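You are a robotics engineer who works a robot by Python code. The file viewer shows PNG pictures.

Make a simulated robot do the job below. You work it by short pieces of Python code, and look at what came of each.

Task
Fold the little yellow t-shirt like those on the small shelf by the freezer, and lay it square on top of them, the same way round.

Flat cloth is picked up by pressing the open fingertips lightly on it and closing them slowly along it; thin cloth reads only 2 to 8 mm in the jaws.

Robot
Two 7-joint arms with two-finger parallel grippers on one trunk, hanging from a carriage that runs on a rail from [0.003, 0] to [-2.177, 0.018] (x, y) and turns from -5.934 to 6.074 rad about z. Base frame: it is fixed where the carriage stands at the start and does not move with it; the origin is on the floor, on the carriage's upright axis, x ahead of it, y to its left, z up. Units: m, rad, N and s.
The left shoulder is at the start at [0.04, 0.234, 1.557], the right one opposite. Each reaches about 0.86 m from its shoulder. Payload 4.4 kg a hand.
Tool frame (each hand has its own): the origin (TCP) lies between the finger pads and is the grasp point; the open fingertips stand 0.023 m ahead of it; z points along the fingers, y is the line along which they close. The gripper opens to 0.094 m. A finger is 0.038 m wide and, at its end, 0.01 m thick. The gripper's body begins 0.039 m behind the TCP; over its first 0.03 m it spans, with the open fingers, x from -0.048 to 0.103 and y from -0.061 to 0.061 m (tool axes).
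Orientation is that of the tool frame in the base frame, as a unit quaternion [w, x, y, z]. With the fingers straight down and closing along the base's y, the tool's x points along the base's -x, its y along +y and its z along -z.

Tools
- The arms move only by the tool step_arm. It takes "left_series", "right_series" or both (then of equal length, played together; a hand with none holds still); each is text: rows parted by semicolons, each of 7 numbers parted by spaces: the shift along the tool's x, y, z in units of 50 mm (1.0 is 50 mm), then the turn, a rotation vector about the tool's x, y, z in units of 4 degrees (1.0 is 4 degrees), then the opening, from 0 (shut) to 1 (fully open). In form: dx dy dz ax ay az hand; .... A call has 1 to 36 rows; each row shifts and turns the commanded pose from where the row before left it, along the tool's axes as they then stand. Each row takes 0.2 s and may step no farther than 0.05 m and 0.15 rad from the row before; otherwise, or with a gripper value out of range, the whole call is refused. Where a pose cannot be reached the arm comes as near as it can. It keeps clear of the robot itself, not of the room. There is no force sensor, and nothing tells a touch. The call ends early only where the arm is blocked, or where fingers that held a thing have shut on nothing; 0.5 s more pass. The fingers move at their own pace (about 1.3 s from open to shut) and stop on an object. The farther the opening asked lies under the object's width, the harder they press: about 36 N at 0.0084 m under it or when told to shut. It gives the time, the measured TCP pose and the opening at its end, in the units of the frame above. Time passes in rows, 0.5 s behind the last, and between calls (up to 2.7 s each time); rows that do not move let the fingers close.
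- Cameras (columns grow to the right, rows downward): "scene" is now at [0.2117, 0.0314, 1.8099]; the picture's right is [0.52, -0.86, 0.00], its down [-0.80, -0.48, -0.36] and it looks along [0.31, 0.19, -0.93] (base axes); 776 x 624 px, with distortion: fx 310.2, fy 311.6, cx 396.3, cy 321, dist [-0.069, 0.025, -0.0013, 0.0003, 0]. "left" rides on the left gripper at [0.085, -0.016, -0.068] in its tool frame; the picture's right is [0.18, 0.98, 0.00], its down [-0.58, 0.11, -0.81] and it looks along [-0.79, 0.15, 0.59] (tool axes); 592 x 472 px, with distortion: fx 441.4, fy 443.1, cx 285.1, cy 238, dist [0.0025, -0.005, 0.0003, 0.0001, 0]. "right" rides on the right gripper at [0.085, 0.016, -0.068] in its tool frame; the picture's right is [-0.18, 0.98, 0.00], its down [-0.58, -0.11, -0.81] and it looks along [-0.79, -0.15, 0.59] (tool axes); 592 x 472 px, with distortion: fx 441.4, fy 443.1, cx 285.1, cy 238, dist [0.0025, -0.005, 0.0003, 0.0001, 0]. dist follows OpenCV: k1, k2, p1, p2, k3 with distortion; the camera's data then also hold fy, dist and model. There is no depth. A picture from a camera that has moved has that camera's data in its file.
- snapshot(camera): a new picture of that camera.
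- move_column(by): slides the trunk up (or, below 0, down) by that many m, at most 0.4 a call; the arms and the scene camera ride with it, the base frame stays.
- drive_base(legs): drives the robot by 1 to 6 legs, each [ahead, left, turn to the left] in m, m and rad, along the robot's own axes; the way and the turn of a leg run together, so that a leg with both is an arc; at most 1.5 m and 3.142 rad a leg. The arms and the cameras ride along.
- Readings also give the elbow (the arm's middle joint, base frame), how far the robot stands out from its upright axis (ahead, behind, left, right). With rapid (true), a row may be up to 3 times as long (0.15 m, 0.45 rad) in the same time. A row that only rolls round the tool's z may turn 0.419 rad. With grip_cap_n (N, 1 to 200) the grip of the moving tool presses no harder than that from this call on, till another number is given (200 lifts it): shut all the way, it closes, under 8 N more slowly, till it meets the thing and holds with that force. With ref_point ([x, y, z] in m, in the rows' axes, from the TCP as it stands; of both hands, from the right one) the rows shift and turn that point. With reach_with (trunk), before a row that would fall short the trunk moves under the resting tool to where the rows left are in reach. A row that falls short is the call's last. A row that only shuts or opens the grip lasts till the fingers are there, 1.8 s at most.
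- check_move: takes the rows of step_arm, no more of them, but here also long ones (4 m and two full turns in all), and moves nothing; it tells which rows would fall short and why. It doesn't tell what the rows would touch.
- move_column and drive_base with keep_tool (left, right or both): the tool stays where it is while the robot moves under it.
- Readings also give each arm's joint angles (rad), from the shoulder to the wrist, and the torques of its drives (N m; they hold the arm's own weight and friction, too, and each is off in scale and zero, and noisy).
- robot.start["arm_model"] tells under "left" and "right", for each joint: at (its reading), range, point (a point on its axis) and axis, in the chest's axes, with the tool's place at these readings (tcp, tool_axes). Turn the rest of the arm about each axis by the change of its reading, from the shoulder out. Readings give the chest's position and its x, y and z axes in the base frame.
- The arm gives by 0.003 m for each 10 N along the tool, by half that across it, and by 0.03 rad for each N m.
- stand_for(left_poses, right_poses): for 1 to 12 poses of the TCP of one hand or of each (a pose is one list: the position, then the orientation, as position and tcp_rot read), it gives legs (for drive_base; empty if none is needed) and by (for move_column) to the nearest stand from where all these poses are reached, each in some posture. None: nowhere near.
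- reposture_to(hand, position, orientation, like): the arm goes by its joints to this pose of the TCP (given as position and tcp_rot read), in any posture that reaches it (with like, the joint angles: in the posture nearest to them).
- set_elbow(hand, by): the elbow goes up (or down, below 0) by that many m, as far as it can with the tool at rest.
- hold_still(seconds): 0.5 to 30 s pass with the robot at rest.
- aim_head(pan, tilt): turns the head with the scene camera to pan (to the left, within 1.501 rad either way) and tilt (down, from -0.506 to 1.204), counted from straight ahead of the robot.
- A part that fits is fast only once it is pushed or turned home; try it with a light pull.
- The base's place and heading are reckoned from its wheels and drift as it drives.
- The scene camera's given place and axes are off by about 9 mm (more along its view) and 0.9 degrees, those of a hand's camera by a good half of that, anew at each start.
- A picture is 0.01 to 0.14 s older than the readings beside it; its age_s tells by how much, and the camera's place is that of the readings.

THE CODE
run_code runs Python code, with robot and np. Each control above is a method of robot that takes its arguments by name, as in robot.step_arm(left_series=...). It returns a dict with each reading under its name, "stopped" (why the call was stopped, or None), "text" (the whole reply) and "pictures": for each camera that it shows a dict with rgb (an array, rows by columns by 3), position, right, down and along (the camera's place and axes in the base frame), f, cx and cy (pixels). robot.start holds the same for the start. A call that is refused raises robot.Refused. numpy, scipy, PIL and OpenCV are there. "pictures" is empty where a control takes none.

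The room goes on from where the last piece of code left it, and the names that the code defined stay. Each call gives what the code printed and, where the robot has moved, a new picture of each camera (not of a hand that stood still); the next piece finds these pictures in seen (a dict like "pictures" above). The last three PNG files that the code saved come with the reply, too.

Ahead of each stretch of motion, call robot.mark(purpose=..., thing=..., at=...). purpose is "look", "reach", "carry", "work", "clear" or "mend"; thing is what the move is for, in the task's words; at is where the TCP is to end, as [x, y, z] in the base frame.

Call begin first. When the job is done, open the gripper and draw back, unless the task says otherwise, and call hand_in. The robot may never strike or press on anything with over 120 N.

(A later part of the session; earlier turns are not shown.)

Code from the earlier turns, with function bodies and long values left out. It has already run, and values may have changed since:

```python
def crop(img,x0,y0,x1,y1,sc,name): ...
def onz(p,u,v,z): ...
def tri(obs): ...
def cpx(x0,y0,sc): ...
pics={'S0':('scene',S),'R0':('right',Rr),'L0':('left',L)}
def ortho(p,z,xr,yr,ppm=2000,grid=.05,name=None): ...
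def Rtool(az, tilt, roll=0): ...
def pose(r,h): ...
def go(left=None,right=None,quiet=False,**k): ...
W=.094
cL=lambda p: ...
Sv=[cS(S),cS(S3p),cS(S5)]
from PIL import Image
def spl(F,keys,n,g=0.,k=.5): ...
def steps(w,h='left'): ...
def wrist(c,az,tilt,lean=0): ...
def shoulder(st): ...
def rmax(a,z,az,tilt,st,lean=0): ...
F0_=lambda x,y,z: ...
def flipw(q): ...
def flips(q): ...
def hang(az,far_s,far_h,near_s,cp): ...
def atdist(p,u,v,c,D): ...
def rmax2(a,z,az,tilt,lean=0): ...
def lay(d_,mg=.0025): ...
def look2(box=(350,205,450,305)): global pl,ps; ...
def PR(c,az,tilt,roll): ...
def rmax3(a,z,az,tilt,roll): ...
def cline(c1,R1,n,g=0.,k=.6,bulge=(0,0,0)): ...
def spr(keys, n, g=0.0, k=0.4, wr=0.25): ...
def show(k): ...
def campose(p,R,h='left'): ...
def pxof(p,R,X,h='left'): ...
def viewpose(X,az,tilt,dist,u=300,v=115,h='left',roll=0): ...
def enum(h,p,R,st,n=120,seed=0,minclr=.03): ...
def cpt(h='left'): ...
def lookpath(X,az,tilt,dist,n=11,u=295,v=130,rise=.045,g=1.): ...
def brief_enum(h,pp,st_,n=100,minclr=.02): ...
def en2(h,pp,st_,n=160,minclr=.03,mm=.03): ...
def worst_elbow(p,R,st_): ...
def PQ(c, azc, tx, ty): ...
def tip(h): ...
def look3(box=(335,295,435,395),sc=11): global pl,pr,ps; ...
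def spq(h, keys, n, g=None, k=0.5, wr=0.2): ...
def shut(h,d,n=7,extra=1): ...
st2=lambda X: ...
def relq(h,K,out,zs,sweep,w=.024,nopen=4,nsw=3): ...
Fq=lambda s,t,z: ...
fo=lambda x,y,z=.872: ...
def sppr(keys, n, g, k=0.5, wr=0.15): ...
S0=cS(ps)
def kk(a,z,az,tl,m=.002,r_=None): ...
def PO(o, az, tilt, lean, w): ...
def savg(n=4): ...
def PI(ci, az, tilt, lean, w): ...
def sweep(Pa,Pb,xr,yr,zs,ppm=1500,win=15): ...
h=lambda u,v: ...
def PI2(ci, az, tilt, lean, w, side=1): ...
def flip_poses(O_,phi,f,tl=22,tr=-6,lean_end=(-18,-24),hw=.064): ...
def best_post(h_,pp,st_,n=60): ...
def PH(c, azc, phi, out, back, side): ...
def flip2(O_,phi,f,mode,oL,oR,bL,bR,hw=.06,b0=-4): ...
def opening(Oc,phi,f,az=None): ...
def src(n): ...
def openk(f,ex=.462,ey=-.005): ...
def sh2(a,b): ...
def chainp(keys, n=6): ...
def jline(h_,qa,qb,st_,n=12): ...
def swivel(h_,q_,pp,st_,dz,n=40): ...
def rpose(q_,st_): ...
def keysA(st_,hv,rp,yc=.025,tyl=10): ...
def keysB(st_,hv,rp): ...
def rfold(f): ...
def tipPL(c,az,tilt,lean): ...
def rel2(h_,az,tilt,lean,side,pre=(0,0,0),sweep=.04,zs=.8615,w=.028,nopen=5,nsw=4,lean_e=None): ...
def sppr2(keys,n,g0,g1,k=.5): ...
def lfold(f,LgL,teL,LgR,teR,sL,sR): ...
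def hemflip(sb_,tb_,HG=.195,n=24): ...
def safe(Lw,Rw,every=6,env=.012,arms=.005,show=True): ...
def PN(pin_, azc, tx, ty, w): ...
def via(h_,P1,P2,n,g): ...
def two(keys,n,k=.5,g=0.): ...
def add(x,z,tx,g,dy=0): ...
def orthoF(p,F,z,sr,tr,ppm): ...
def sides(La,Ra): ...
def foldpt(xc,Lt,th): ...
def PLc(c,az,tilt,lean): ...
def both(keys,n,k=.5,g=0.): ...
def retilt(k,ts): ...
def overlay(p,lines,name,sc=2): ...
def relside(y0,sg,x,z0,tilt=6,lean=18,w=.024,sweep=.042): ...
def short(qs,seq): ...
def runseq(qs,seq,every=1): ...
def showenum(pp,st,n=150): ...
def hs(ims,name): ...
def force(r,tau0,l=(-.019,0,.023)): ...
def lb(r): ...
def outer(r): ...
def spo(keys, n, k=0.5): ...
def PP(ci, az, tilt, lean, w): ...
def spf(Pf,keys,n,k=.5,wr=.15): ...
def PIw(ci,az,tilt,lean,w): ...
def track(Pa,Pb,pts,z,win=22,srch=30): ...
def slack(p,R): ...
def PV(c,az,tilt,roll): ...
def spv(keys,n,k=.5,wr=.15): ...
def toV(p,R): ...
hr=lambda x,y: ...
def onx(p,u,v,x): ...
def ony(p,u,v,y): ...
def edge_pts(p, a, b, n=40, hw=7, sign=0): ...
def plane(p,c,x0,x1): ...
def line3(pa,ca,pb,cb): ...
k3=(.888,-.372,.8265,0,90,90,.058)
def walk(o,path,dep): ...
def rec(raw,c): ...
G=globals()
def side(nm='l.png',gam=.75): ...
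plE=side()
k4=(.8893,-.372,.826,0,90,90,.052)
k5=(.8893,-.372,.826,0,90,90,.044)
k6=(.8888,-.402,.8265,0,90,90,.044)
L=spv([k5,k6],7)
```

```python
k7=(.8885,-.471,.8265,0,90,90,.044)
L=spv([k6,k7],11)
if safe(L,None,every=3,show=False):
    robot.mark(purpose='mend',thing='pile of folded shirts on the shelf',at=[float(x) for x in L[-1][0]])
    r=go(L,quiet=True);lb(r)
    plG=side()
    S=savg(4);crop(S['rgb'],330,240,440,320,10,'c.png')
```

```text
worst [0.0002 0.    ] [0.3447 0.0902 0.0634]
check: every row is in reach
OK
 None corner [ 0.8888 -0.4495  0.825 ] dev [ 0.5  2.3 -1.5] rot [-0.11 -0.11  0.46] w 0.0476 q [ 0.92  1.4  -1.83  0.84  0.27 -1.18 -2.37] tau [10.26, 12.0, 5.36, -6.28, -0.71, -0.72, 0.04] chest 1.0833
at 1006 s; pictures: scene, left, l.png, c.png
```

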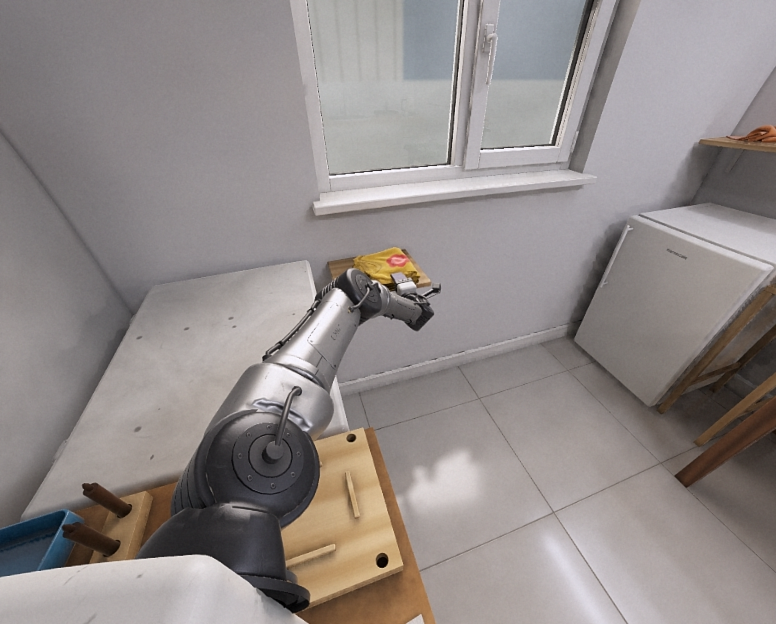

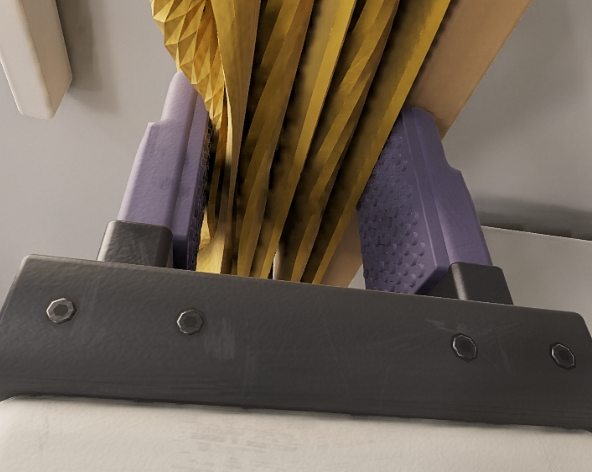

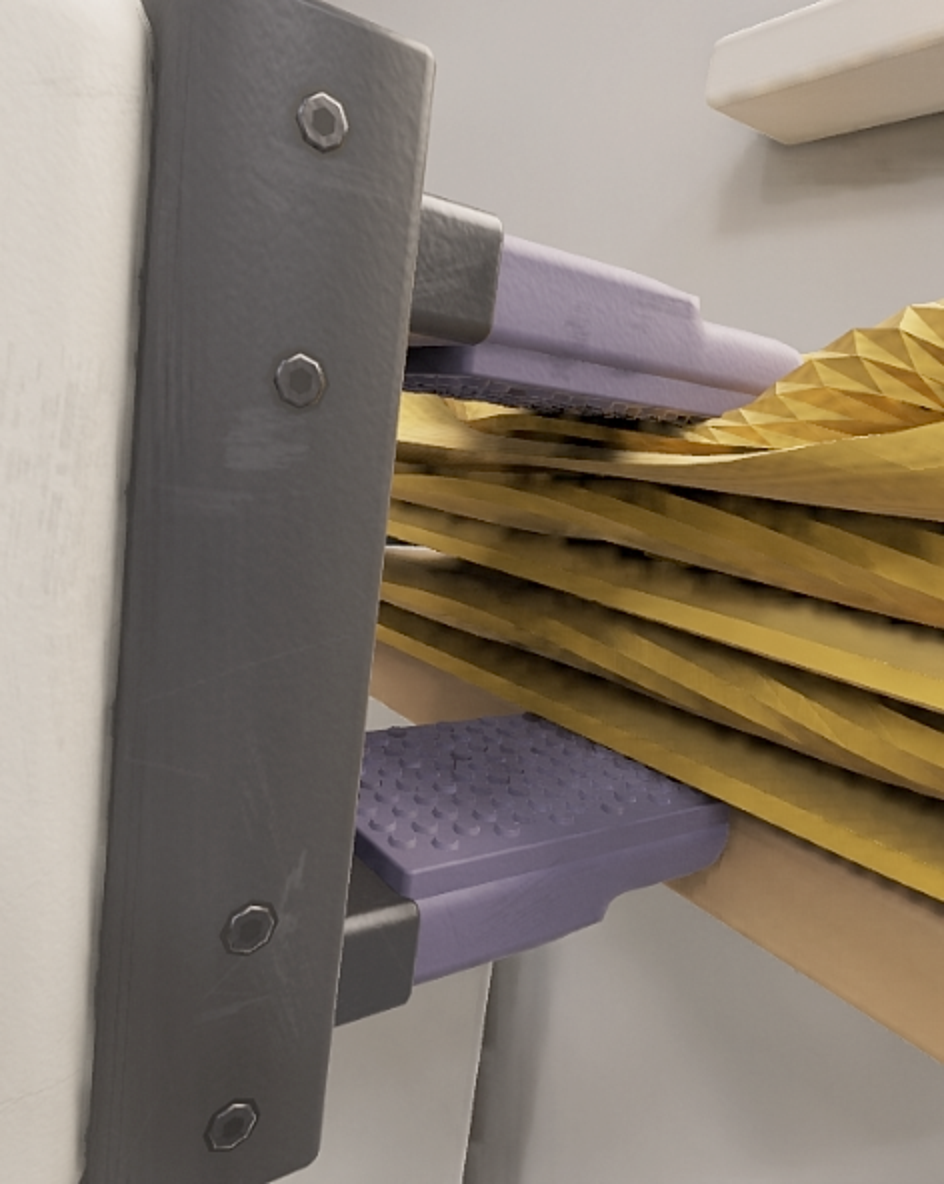

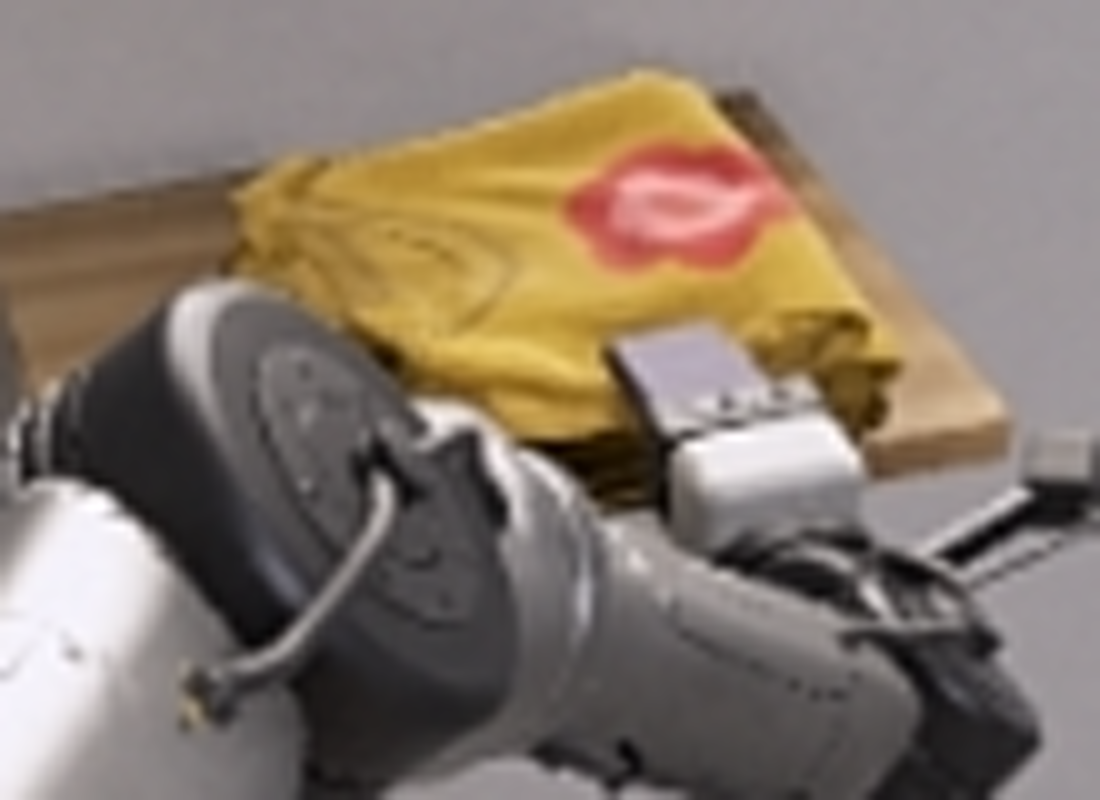

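```python
def KV(c,az,tilt,w):
    R=Rtool(az,tilt,270);cc=np.array(c)-R[:,1]*w/2;return (*cc,az,tilt,90,w)
def lowpad(r):
    p,R=pose(r,'left');return (p+R@np.array([0,r['left_gripper_width']/2,.023])).round(4)
L=[(*PV(k7[:3],*k7[3:6]),w_/W) for w_ in (.056,.068,.08)]
ka=(*k7[:6],.08);kb=(.874,-.469,.832,0,89,90,.09);kc=KV((.868,-.462,.805),0,83,.094);kd=KV((.875,-.458,.8158),0,79,.094)
L+=spv([ka,kb,kc,kd],8)
ke=KV((.952,-.458,.8158),0,79,.094)
print([float(slack(*PV(k_[:3],*k_[3:6]))) for k_ in (kd,ke)])
for x in L: print((x[0]+x[1]@np.array([0,x[2]*W/2,.023])).round(4),(x[0]+x[1]@np.array([0,-x[2]*W/2,.023])).round(4))
if safe(L+spv([kd,ke],10),None,every=3,show=False):
    robot.mark(purpose='mend',thing='pile of folded shirts on the shelf',at=[float(x) for x in L[-1][0]])
    r=go(L,quiet=True);lb(r);print(lowpad(r))
    plH=side()
    S=savg(4);crop(S['rgb'],330,240,440,320,10,'c.png')
```

```text
[0.0727, 0.0118]
[ 0.8885 -0.471   0.7985] [ 0.8885 -0.471   0.8545]
[ 0.8885 -0.471   0.7925] [ 0.8885 -0.471   0.8605]
[ 0.8885 -0.471   0.7865] [ 0.8885 -0.471   0.8665]
[ 0.8829 -0.4707  0.7856] [ 0.883  -0.4707  0.869 ]
[ 0.8761 -0.4699  0.7857] [ 0.8768 -0.4699  0.8732]
[ 0.8729 -0.4686  0.7879] [ 0.875  -0.4686  0.8785]
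[ 0.871  -0.4659  0.7945] [ 0.8766 -0.4659  0.887 ]
[ 0.8686 -0.4628  0.8027] [ 0.8788 -0.4628  0.8961]
[ 0.8684 -0.4606  0.8088] [ 0.882  -0.4606  0.9018]
[ 0.8718 -0.459   0.8131] [ 0.888  -0.459   0.9057]
[ 0.875  -0.458   0.8158] [ 0.8929 -0.458   0.9081]
worst [0.0002 0.    ] [0.3447 0.0899 0.0634]
check: every row is in reach
OK
 None corner [ 0.8854 -0.4364  0.8614] dev [ 1.5  2.5 -0.5] rot [0.02 0.01 0.23] w 0.0941 q [ 1.03  1.6  -1.73  1.08  0.34 -1.16 -2.58] tau [6.36, 9.73, 8.03, -4.1, -0.59, -0.67, 0.0] chest 1.0833
[ 0.8765 -0.4554  0.8152]
at 1010 s; pictures: scene, left, l.png, c.png
```

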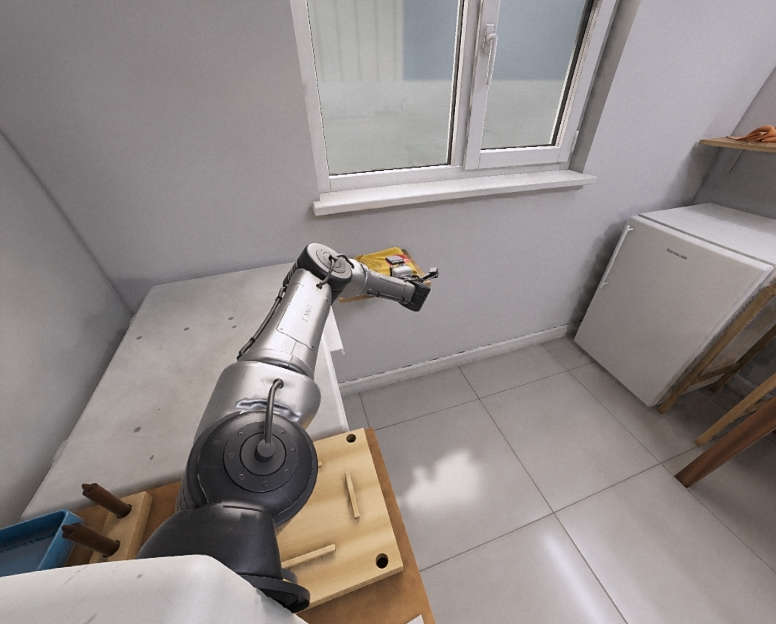

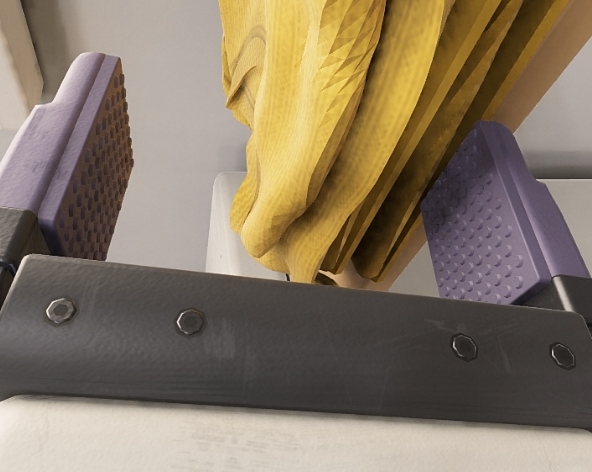

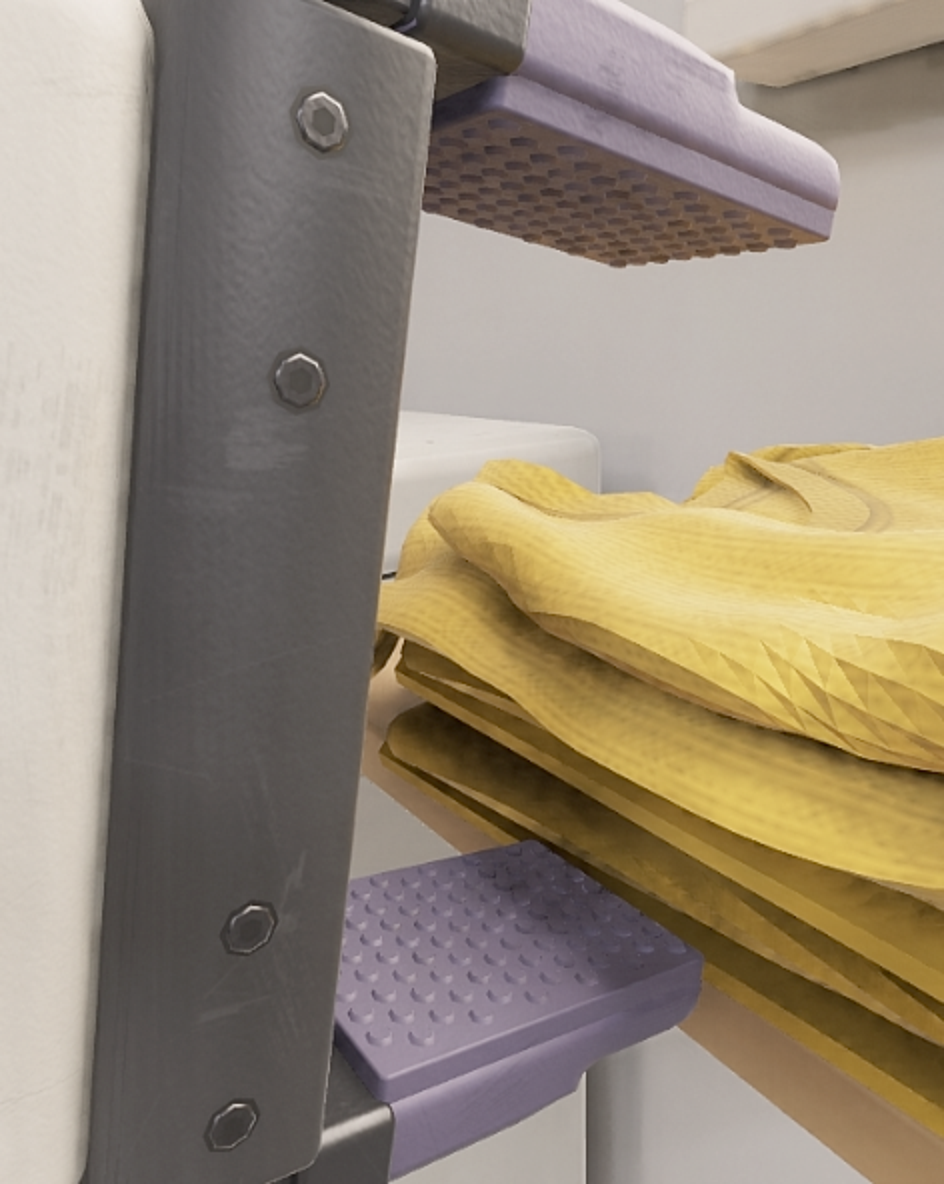

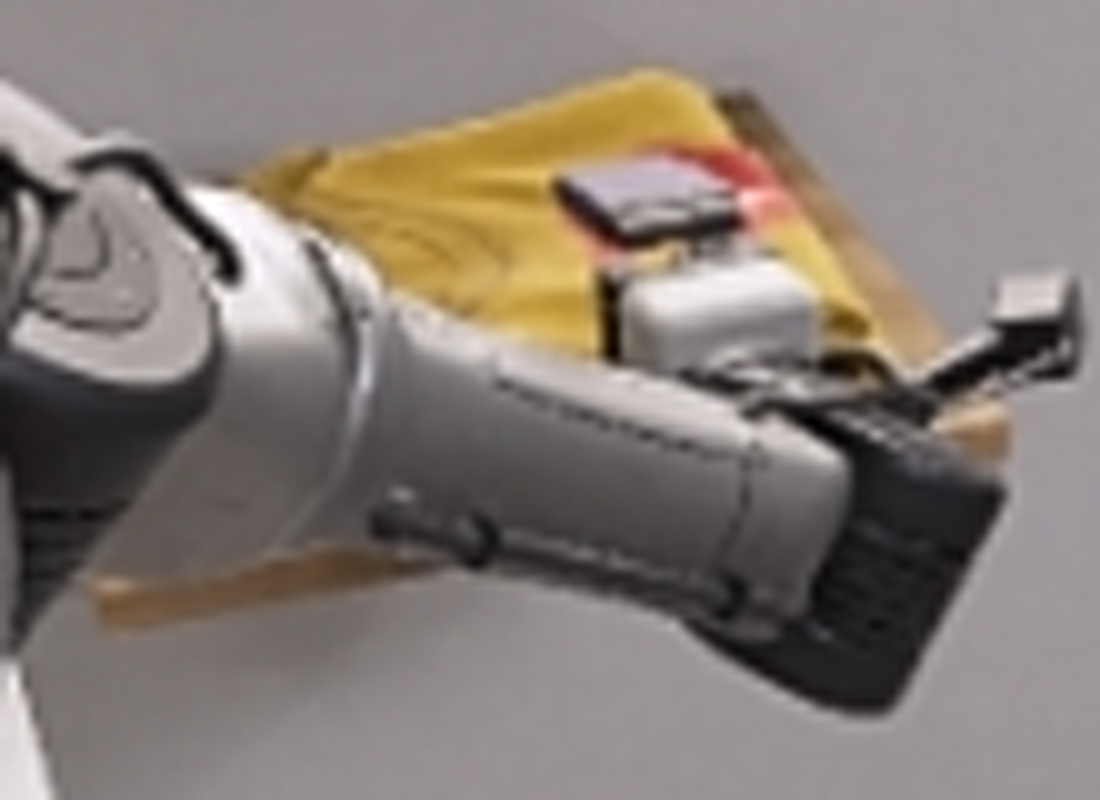

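```python
kg=KV((.902,-.458,.8158),0,79,.094)
L=spv([kd,kg],7)
if safe(L,None,every=3,show=False):
    robot.mark(purpose='mend',thing='pile of folded shirts on the shelf',at=[float(x) for x in L[-1][0]])
    r=go(L,quiet=True);lb(r);print(lowpad(r))
    plI=side()
    S=savg(4);crop(S['rgb'],330,240,440,320,10,'c.png')
```

```text
worst [0.0001 0.    ] [0.3447 0.1117 0.0634]
check: every row is in reach
OK
 None corner [ 0.9122 -0.436   0.8609] dev [ 1.3  3.  -1. ] rot [-0.1   0.01  0.12] w 0.0941 q [ 1.01  1.56 -1.74  0.94  0.37 -1.05 -2.59] tau [6.17, 10.72, 6.71, -4.82, -0.58, -0.67, 0.04] chest 1.0833
[ 0.9033 -0.4551  0.8147]
at 1012 s; pictures: scene, left, l.png, c.png
```

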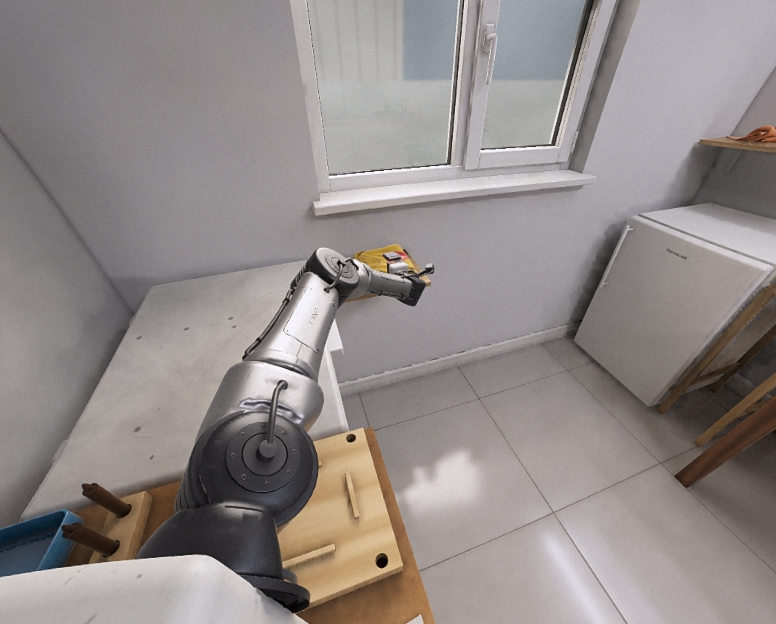

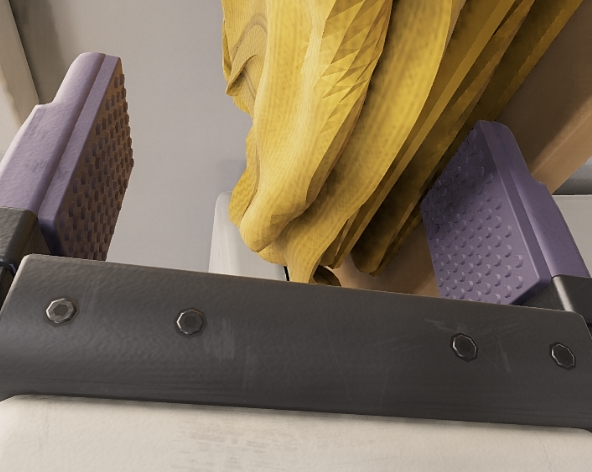

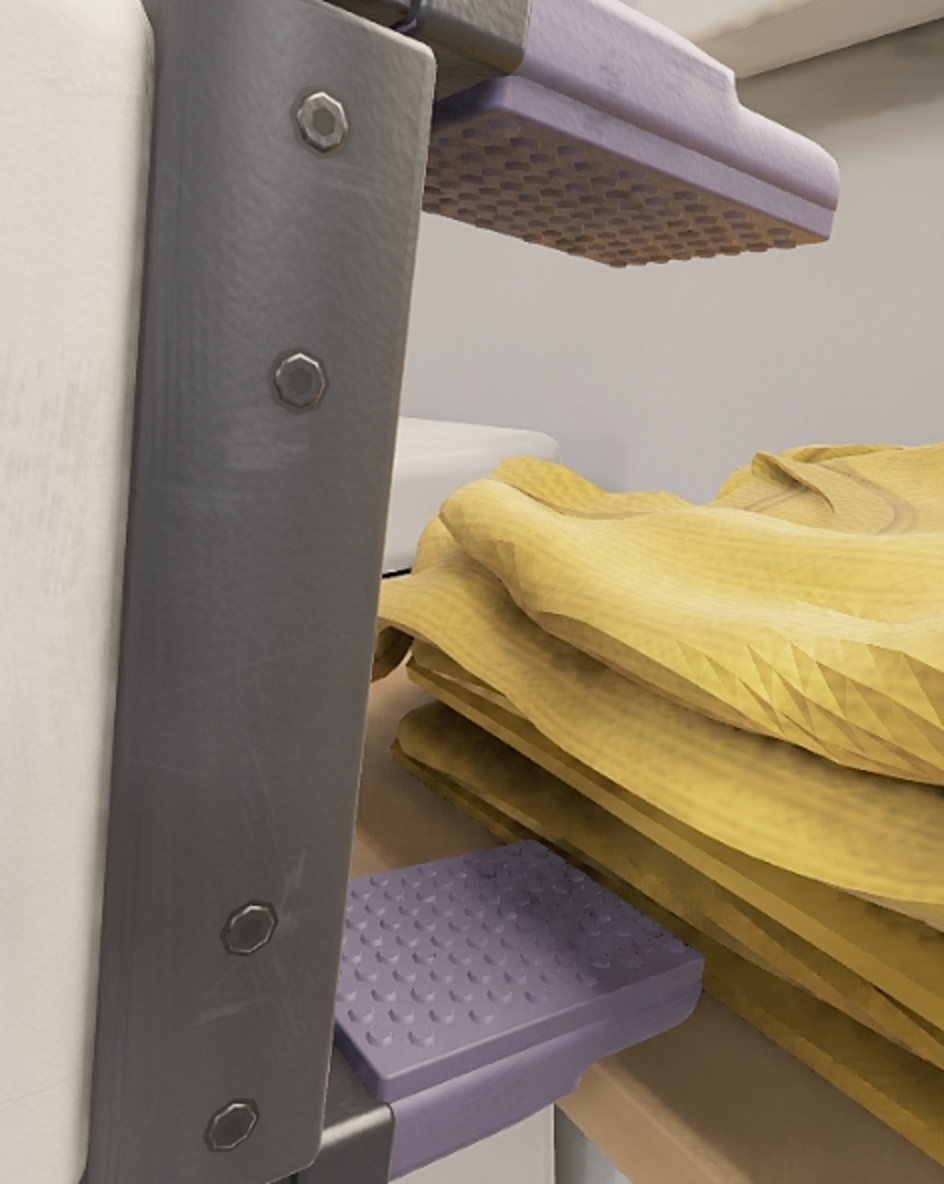

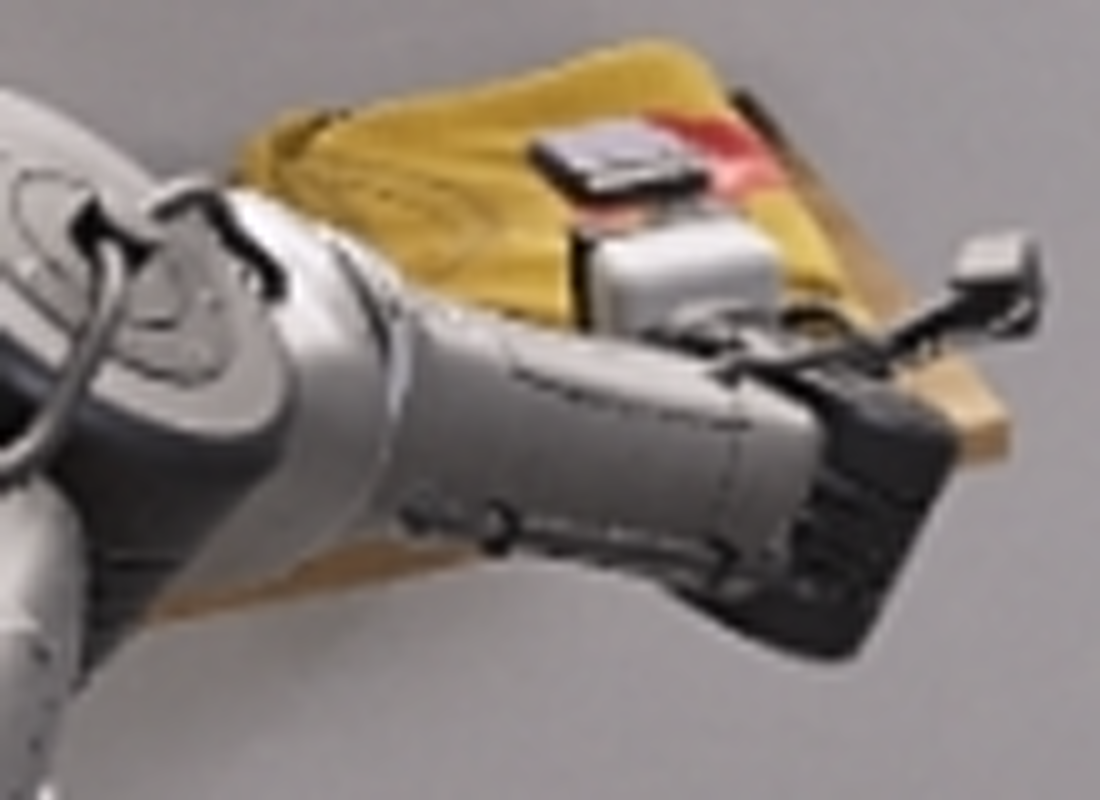

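```python
ke=KV((.9445,-.4565,.8158),2.5,79,.094)
print(slack(*PV(ke[:3],*ke[3:6])))
L=spv([kg,ke],9)
if safe(L,None,every=3,show=False):
    robot.mark(purpose='mend',thing='pile of folded shirts on the shelf',at=[float(x) for x in L[-1][0]])
    r=go(L,quiet=True);lb(r);print(lowpad(r))
    plJ=side()
    S=savg(4);crop(S['rgb'],330,230,440,320,10,'c.png')
```

```text
0.0146
worst [0.0002 0.    ] [0.3447 0.0921 0.0634]
check: every row is in reach
OK
 None corner [ 0.9541 -0.4336  0.8614] dev [ 1.6  3.4 -0.6] rot [ 0.21 -0.04  0.3 ] w 0.0941 q [ 0.95  1.41 -1.74  0.55  0.52 -0.86 -2.69] tau [7.74, 11.71, 4.1, -7.06, -0.54, -0.58, 0.03] chest 1.0833
[ 0.9461 -0.4528  0.8151]
at 1014 s; pictures: scene, left, l.png, c.png
```

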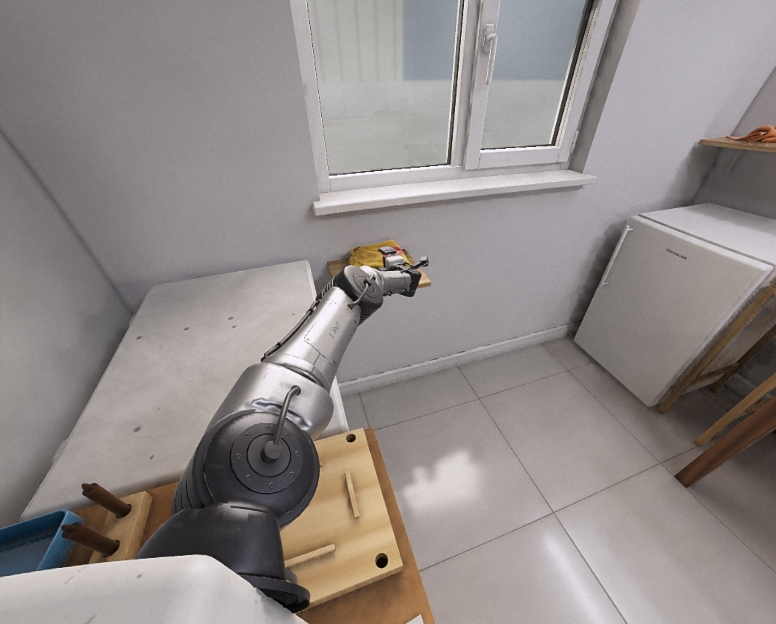

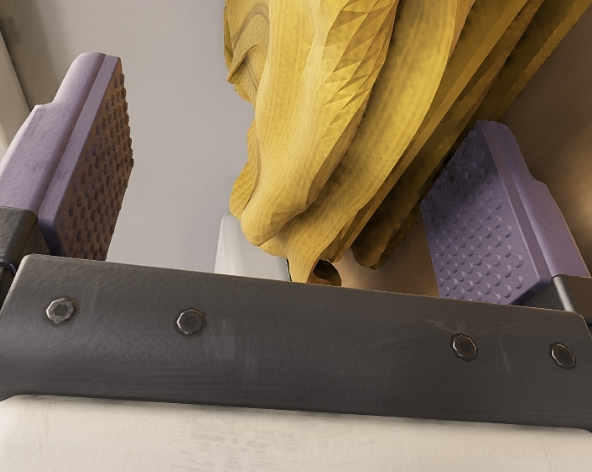

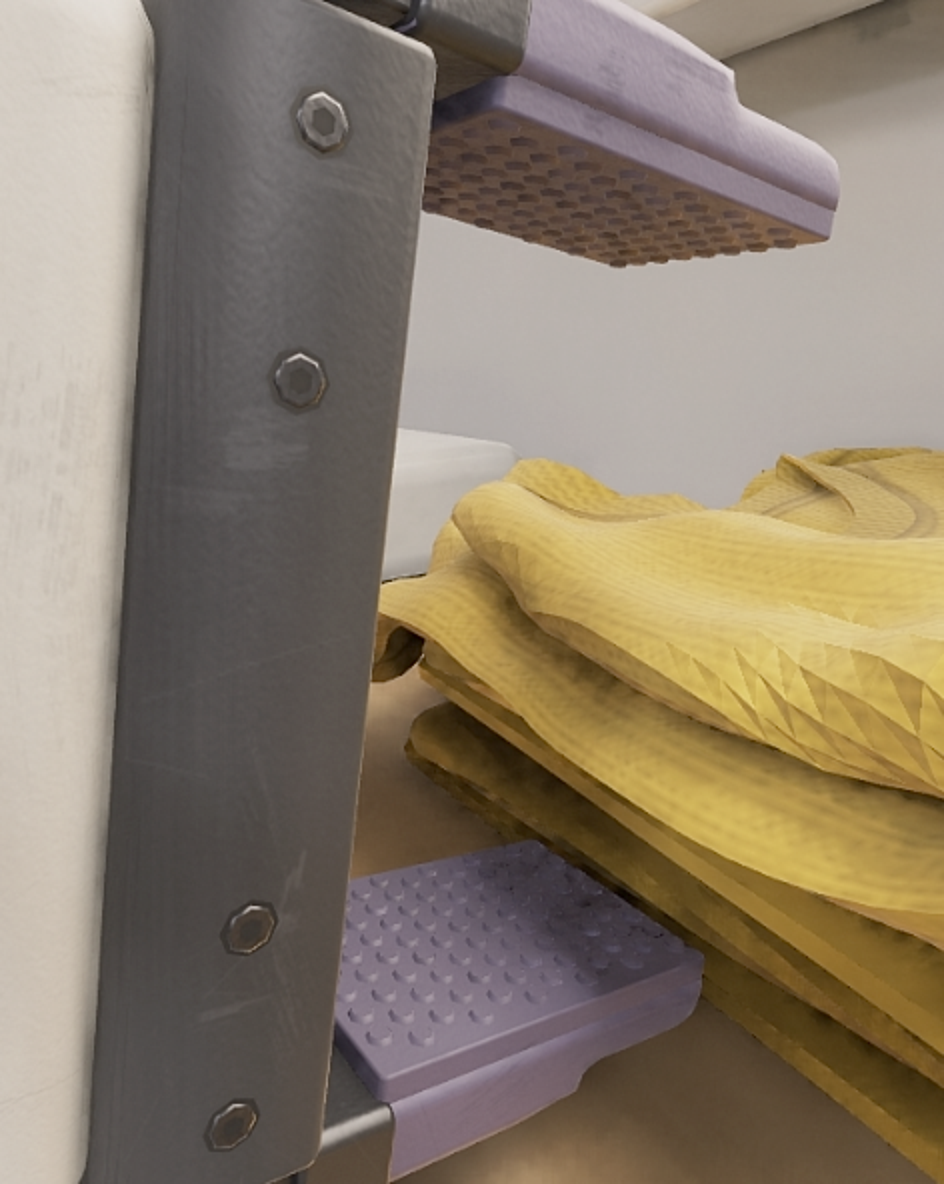

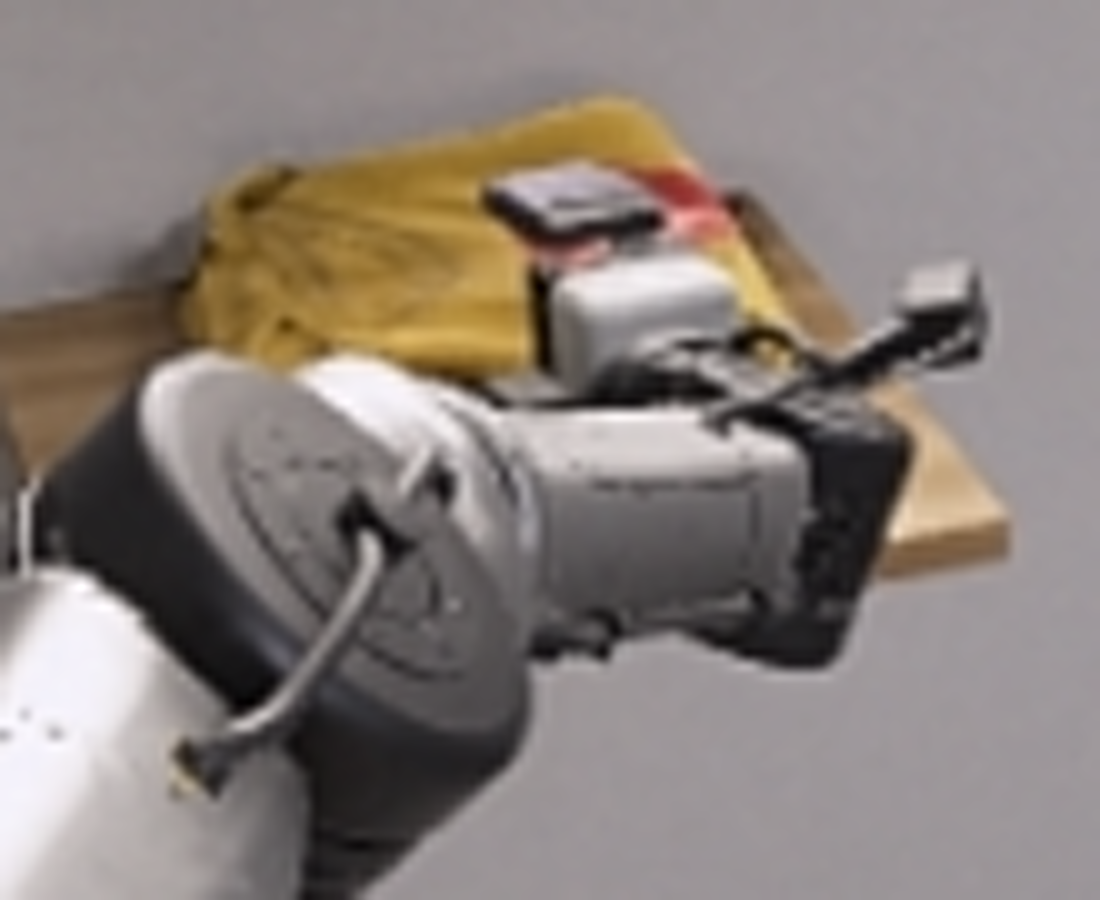

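```python
pv,Rv=viewpose([1.028,-.452,.85],-4,72,.36,u=290,v=125,roll=22)
vv=toV(pv,Rv);print(np.round(vv,3),slack(pv,Rv))
kr1=KV((.91,-.457,.819),2.5,79,.094);kr2=KV((.875,-.452,.86),1,77,.094);kr2=(*kr2[:5],80,.094)
keys=[ke,kr1,kr2,((kr2[0]+vv[0])/2-.005,(kr2[1]+vv[1])/2,(kr2[2]+vv[2])/2,-2,74,50,.094),(*vv,.094)]
L=spv(keys,15)
if safe(L,None,every=3,show=True):
    robot.mark(purpose='clear',thing='little yellow t-shirt',at=[float(x) for x in L[-1][0]])
    r=go(L,quiet=True);lb(r)
    plK=cL(robot.snapshot(camera='left')['pictures']['left'])
    Image.fromarray(plK['rgb']).resize((1184,944),Image.BICUBIC).save('l.png')
    SK=savg(8);crop(SK['rgb'],330,230,440,310,10,'c.png')
    ortho(plK,.855,(.88,1.18),(-.62,-.30),3000,.02,'o.png')
```

```text
[ 0.892 -0.466  1.041 -4.    72.    22.   ] 0.0919
0       err 0.000 0.000 arms 0.345 L table 0.099 R table 0.063 elb [ 0.56 -0.25  1.04] [-0.56 -0.17  1.03] [ 1.   1.4 -1.7  0.7  0.5 -0.9 -2.7] [ 1.3  0.9 -1.4  2.1  1.1 -1.4 -2.2]
3       err 0.000 0.000 arms 0.345 L table 0.114 R table 0.063 elb [ 0.57 -0.22  1.06] [-0.56 -0.17  1.03] [ 1.   1.6 -1.7  1.   0.4 -1.1 -2.6] [ 1.3  0.9 -1.4  2.1  1.1 -1.4 -2.2]
6       err 0.000 0.000 arms 0.345 L table 0.121 R table 0.063 elb [ 0.58 -0.18  1.09] [-0.56 -0.17  1.03] [ 1.1  1.7 -1.6  1.2  0.4 -1.2 -2.5] [ 1.3  0.9 -1.4  2.1  1.1 -1.4 -2.2]
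9       err 0.000 0.000 arms 0.345 L table 0.121 R table 0.063 elb [ 0.59 -0.16  1.1 ] [-0.56 -0.17  1.03] [ 1.2  1.8 -1.5  1.2  0.4 -1.2 -2.3] [ 1.3  0.9 -1.4  2.1  1.1 -1.4 -2.2]
12      err 0.000 0.000 arms 0.345 L table 0.121 R table 0.063 elb [ 0.59 -0.15  1.1 ] [-0.56 -0.17  1.03] [ 1.3  1.8 -1.4  1.2  0.4 -1.2 -2.1] [ 1.3  0.9 -1.4  2.1  1.1 -1.4 -2.2]
14      err 0.000 0.000 arms 0.345 L table 0.121 R table 0.063 elb [ 0.59 -0.15  1.1 ] [-0.56 -0.17  1.03] [ 1.4  1.8 -1.4  1.2  0.4 -1.2 -2.1] [ 1.3  0.9 -1.4  2.1  1.1 -1.4 -2.2]
worst [0. 0.] [0.3447 0.099  0.0634]
check: every row is in reach
OK
 None corner [ 0.8881 -0.4552  1.0239] dev [ 1.3  3.5 -0.3] rot [-0.12  0.08  0.2 ] w 0.0941 q [ 1.35  1.78 -1.38  1.2   0.39 -1.21 -2.07] tau [3.09, 3.83, 11.23, -0.08, -0.72, 0.15, -0.04] chest 1.0833
at 1018 s; pictures: scene, left, l.png, c.png, o.png
```

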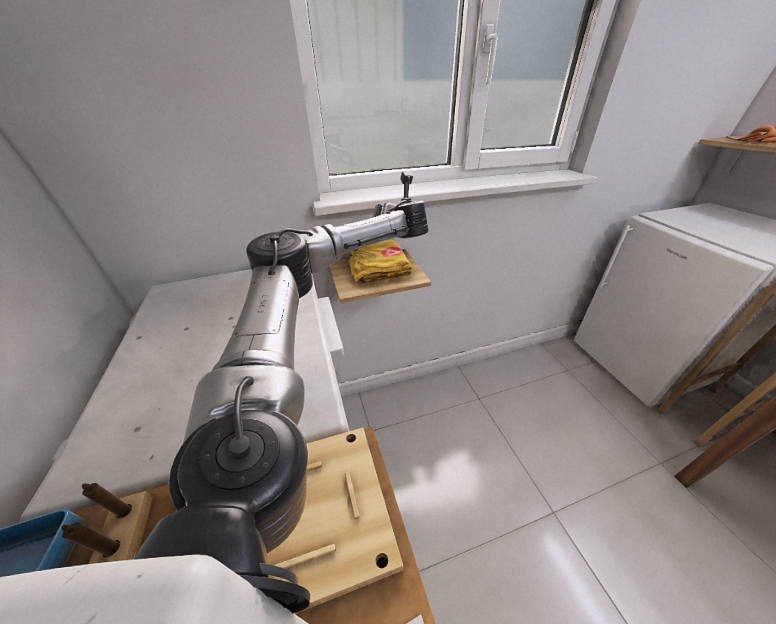

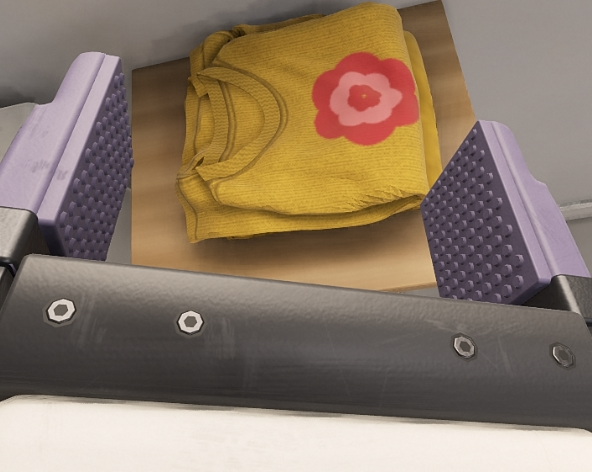

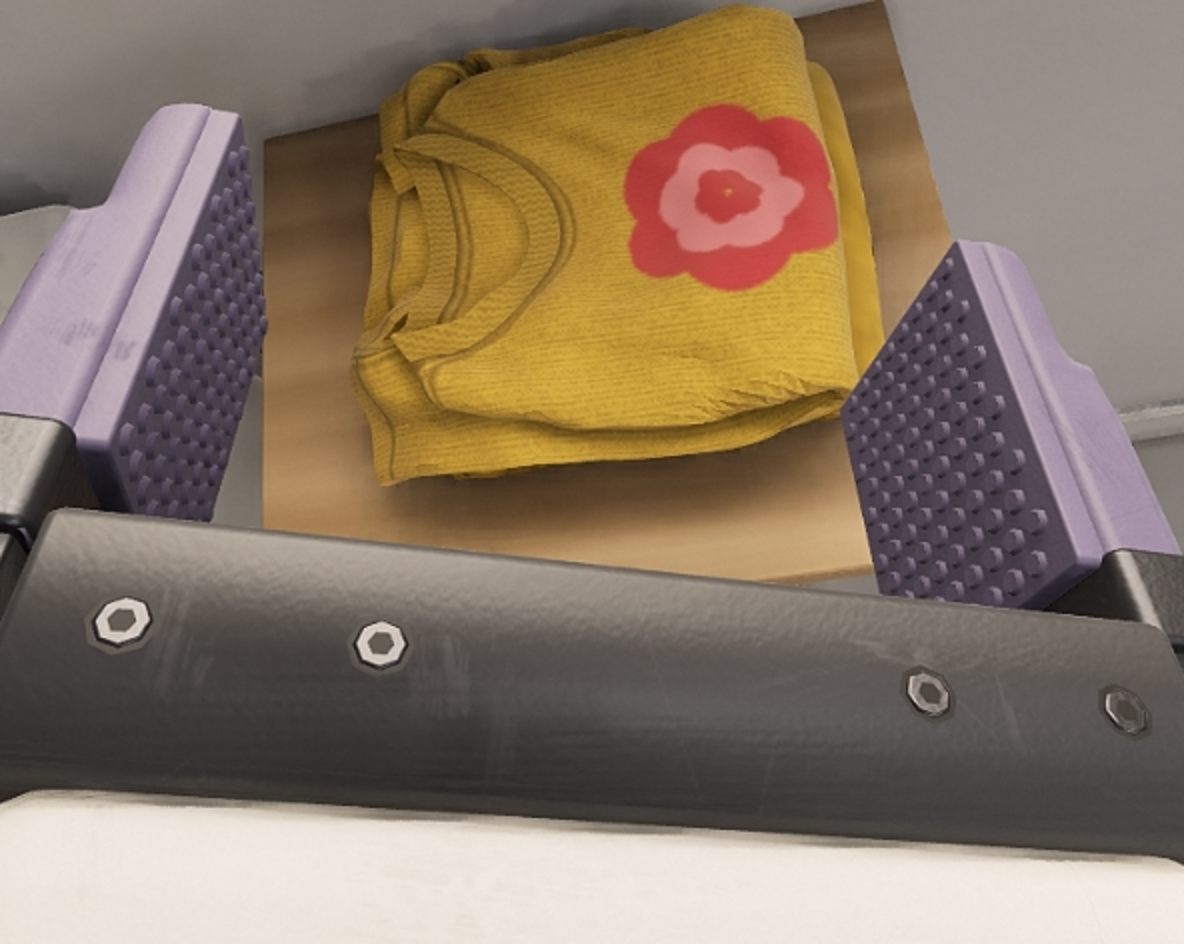

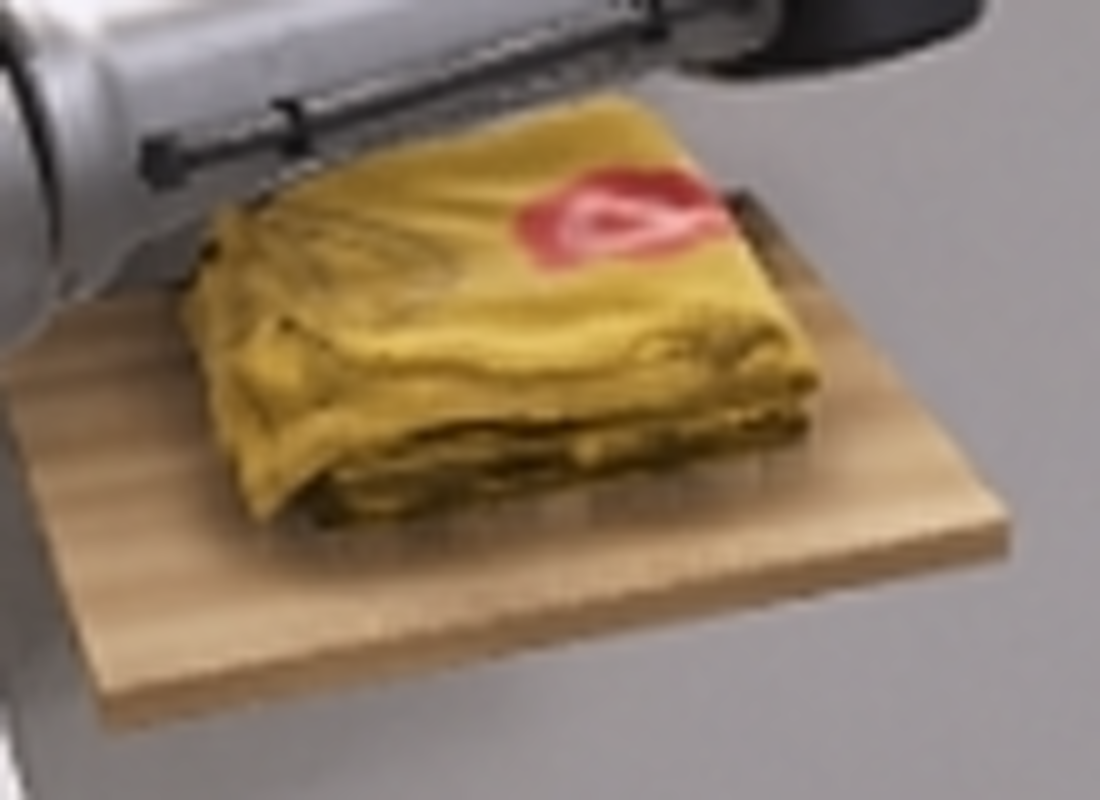

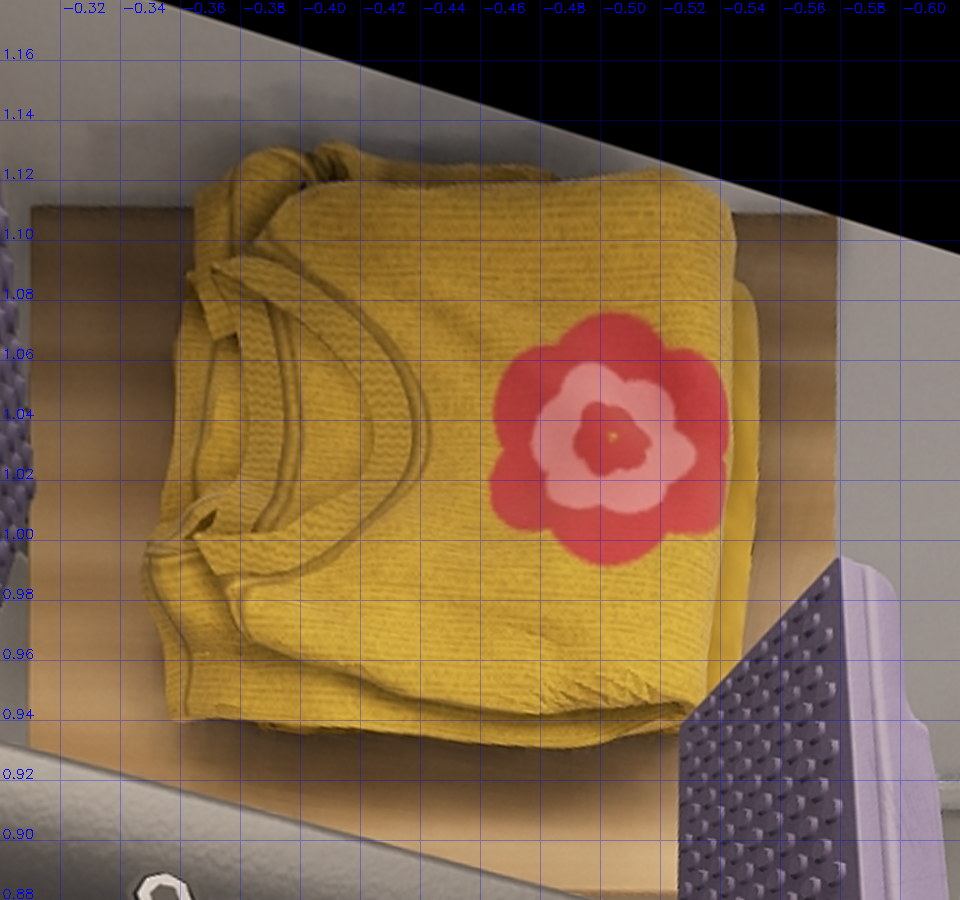

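```python
s2=cpx(330,230,10)
for k,(a,b) in {'hem corner':((388,485),(260,520)),'flower':((728,191),(607,220)),'near neck':((391,337),(288,322))}.items():
    X,e=tri([(plK,*h(*a)),(SK,*s2(*b))]);print(k,X.round(4),np.round(e,4))
nk=[onz(plK,*h(*a),.861) for a in ((391,337),(394,150))];d=nk[1]-nk[0];print('neck pts',np.round(nk,4),'heading',90+np.degrees(np.arctan2(d[1],d[0])))
fo=[onz(plK,*h(*a),.852) for a in ((857,375),(803,40))];d=fo[1]-fo[0];print('packet fold',np.round(fo,4),90+np.degrees(np.arctan2(d[1],d[0])))
fo=[onz(plK,*h(*a),.832) for a in ((883,335),(835,85))];d=fo[1]-fo[0];print('pile fold',np.round(fo,4),90+np.degrees(np.arctan2(d[1],d[0])))
a=ortho(S0,.803,(.86,1.2),(-.63,-.27),1600,.05);b=ortho(SK,.803,(.86,1.2),(-.63,-.27),1600,.05)
Image.fromarray(np.hstack([a,b])).save('o.png')
Image.fromarray(plK['rgb'][0:260,150:470]).resize((320*4,260*4),Image.BICUBIC).save('l.png')
```

```text
hem corner [ 0.9534 -0.3473  0.8132] [0.003 0.003]
flower [ 1.0343 -0.5031  0.8566] [0.0012 0.0012]
near neck [ 0.9933 -0.3711  0.8637] [0.0034 0.0034]
neck pts [[ 0.9974 -0.3669  0.861 ]
 [ 1.0845 -0.3726  0.861 ]] heading 86.26499601960802
packet fold [[ 0.951  -0.5356  0.852 ]
 [ 1.1001 -0.546   0.852 ]] 86.02109220577425
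pile fold [[ 0.9735 -0.5525  0.832 ]
 [ 1.0913 -0.5589  0.832 ]] 86.89318399465446
at 1018 s; pictures: o.png, l.png
```

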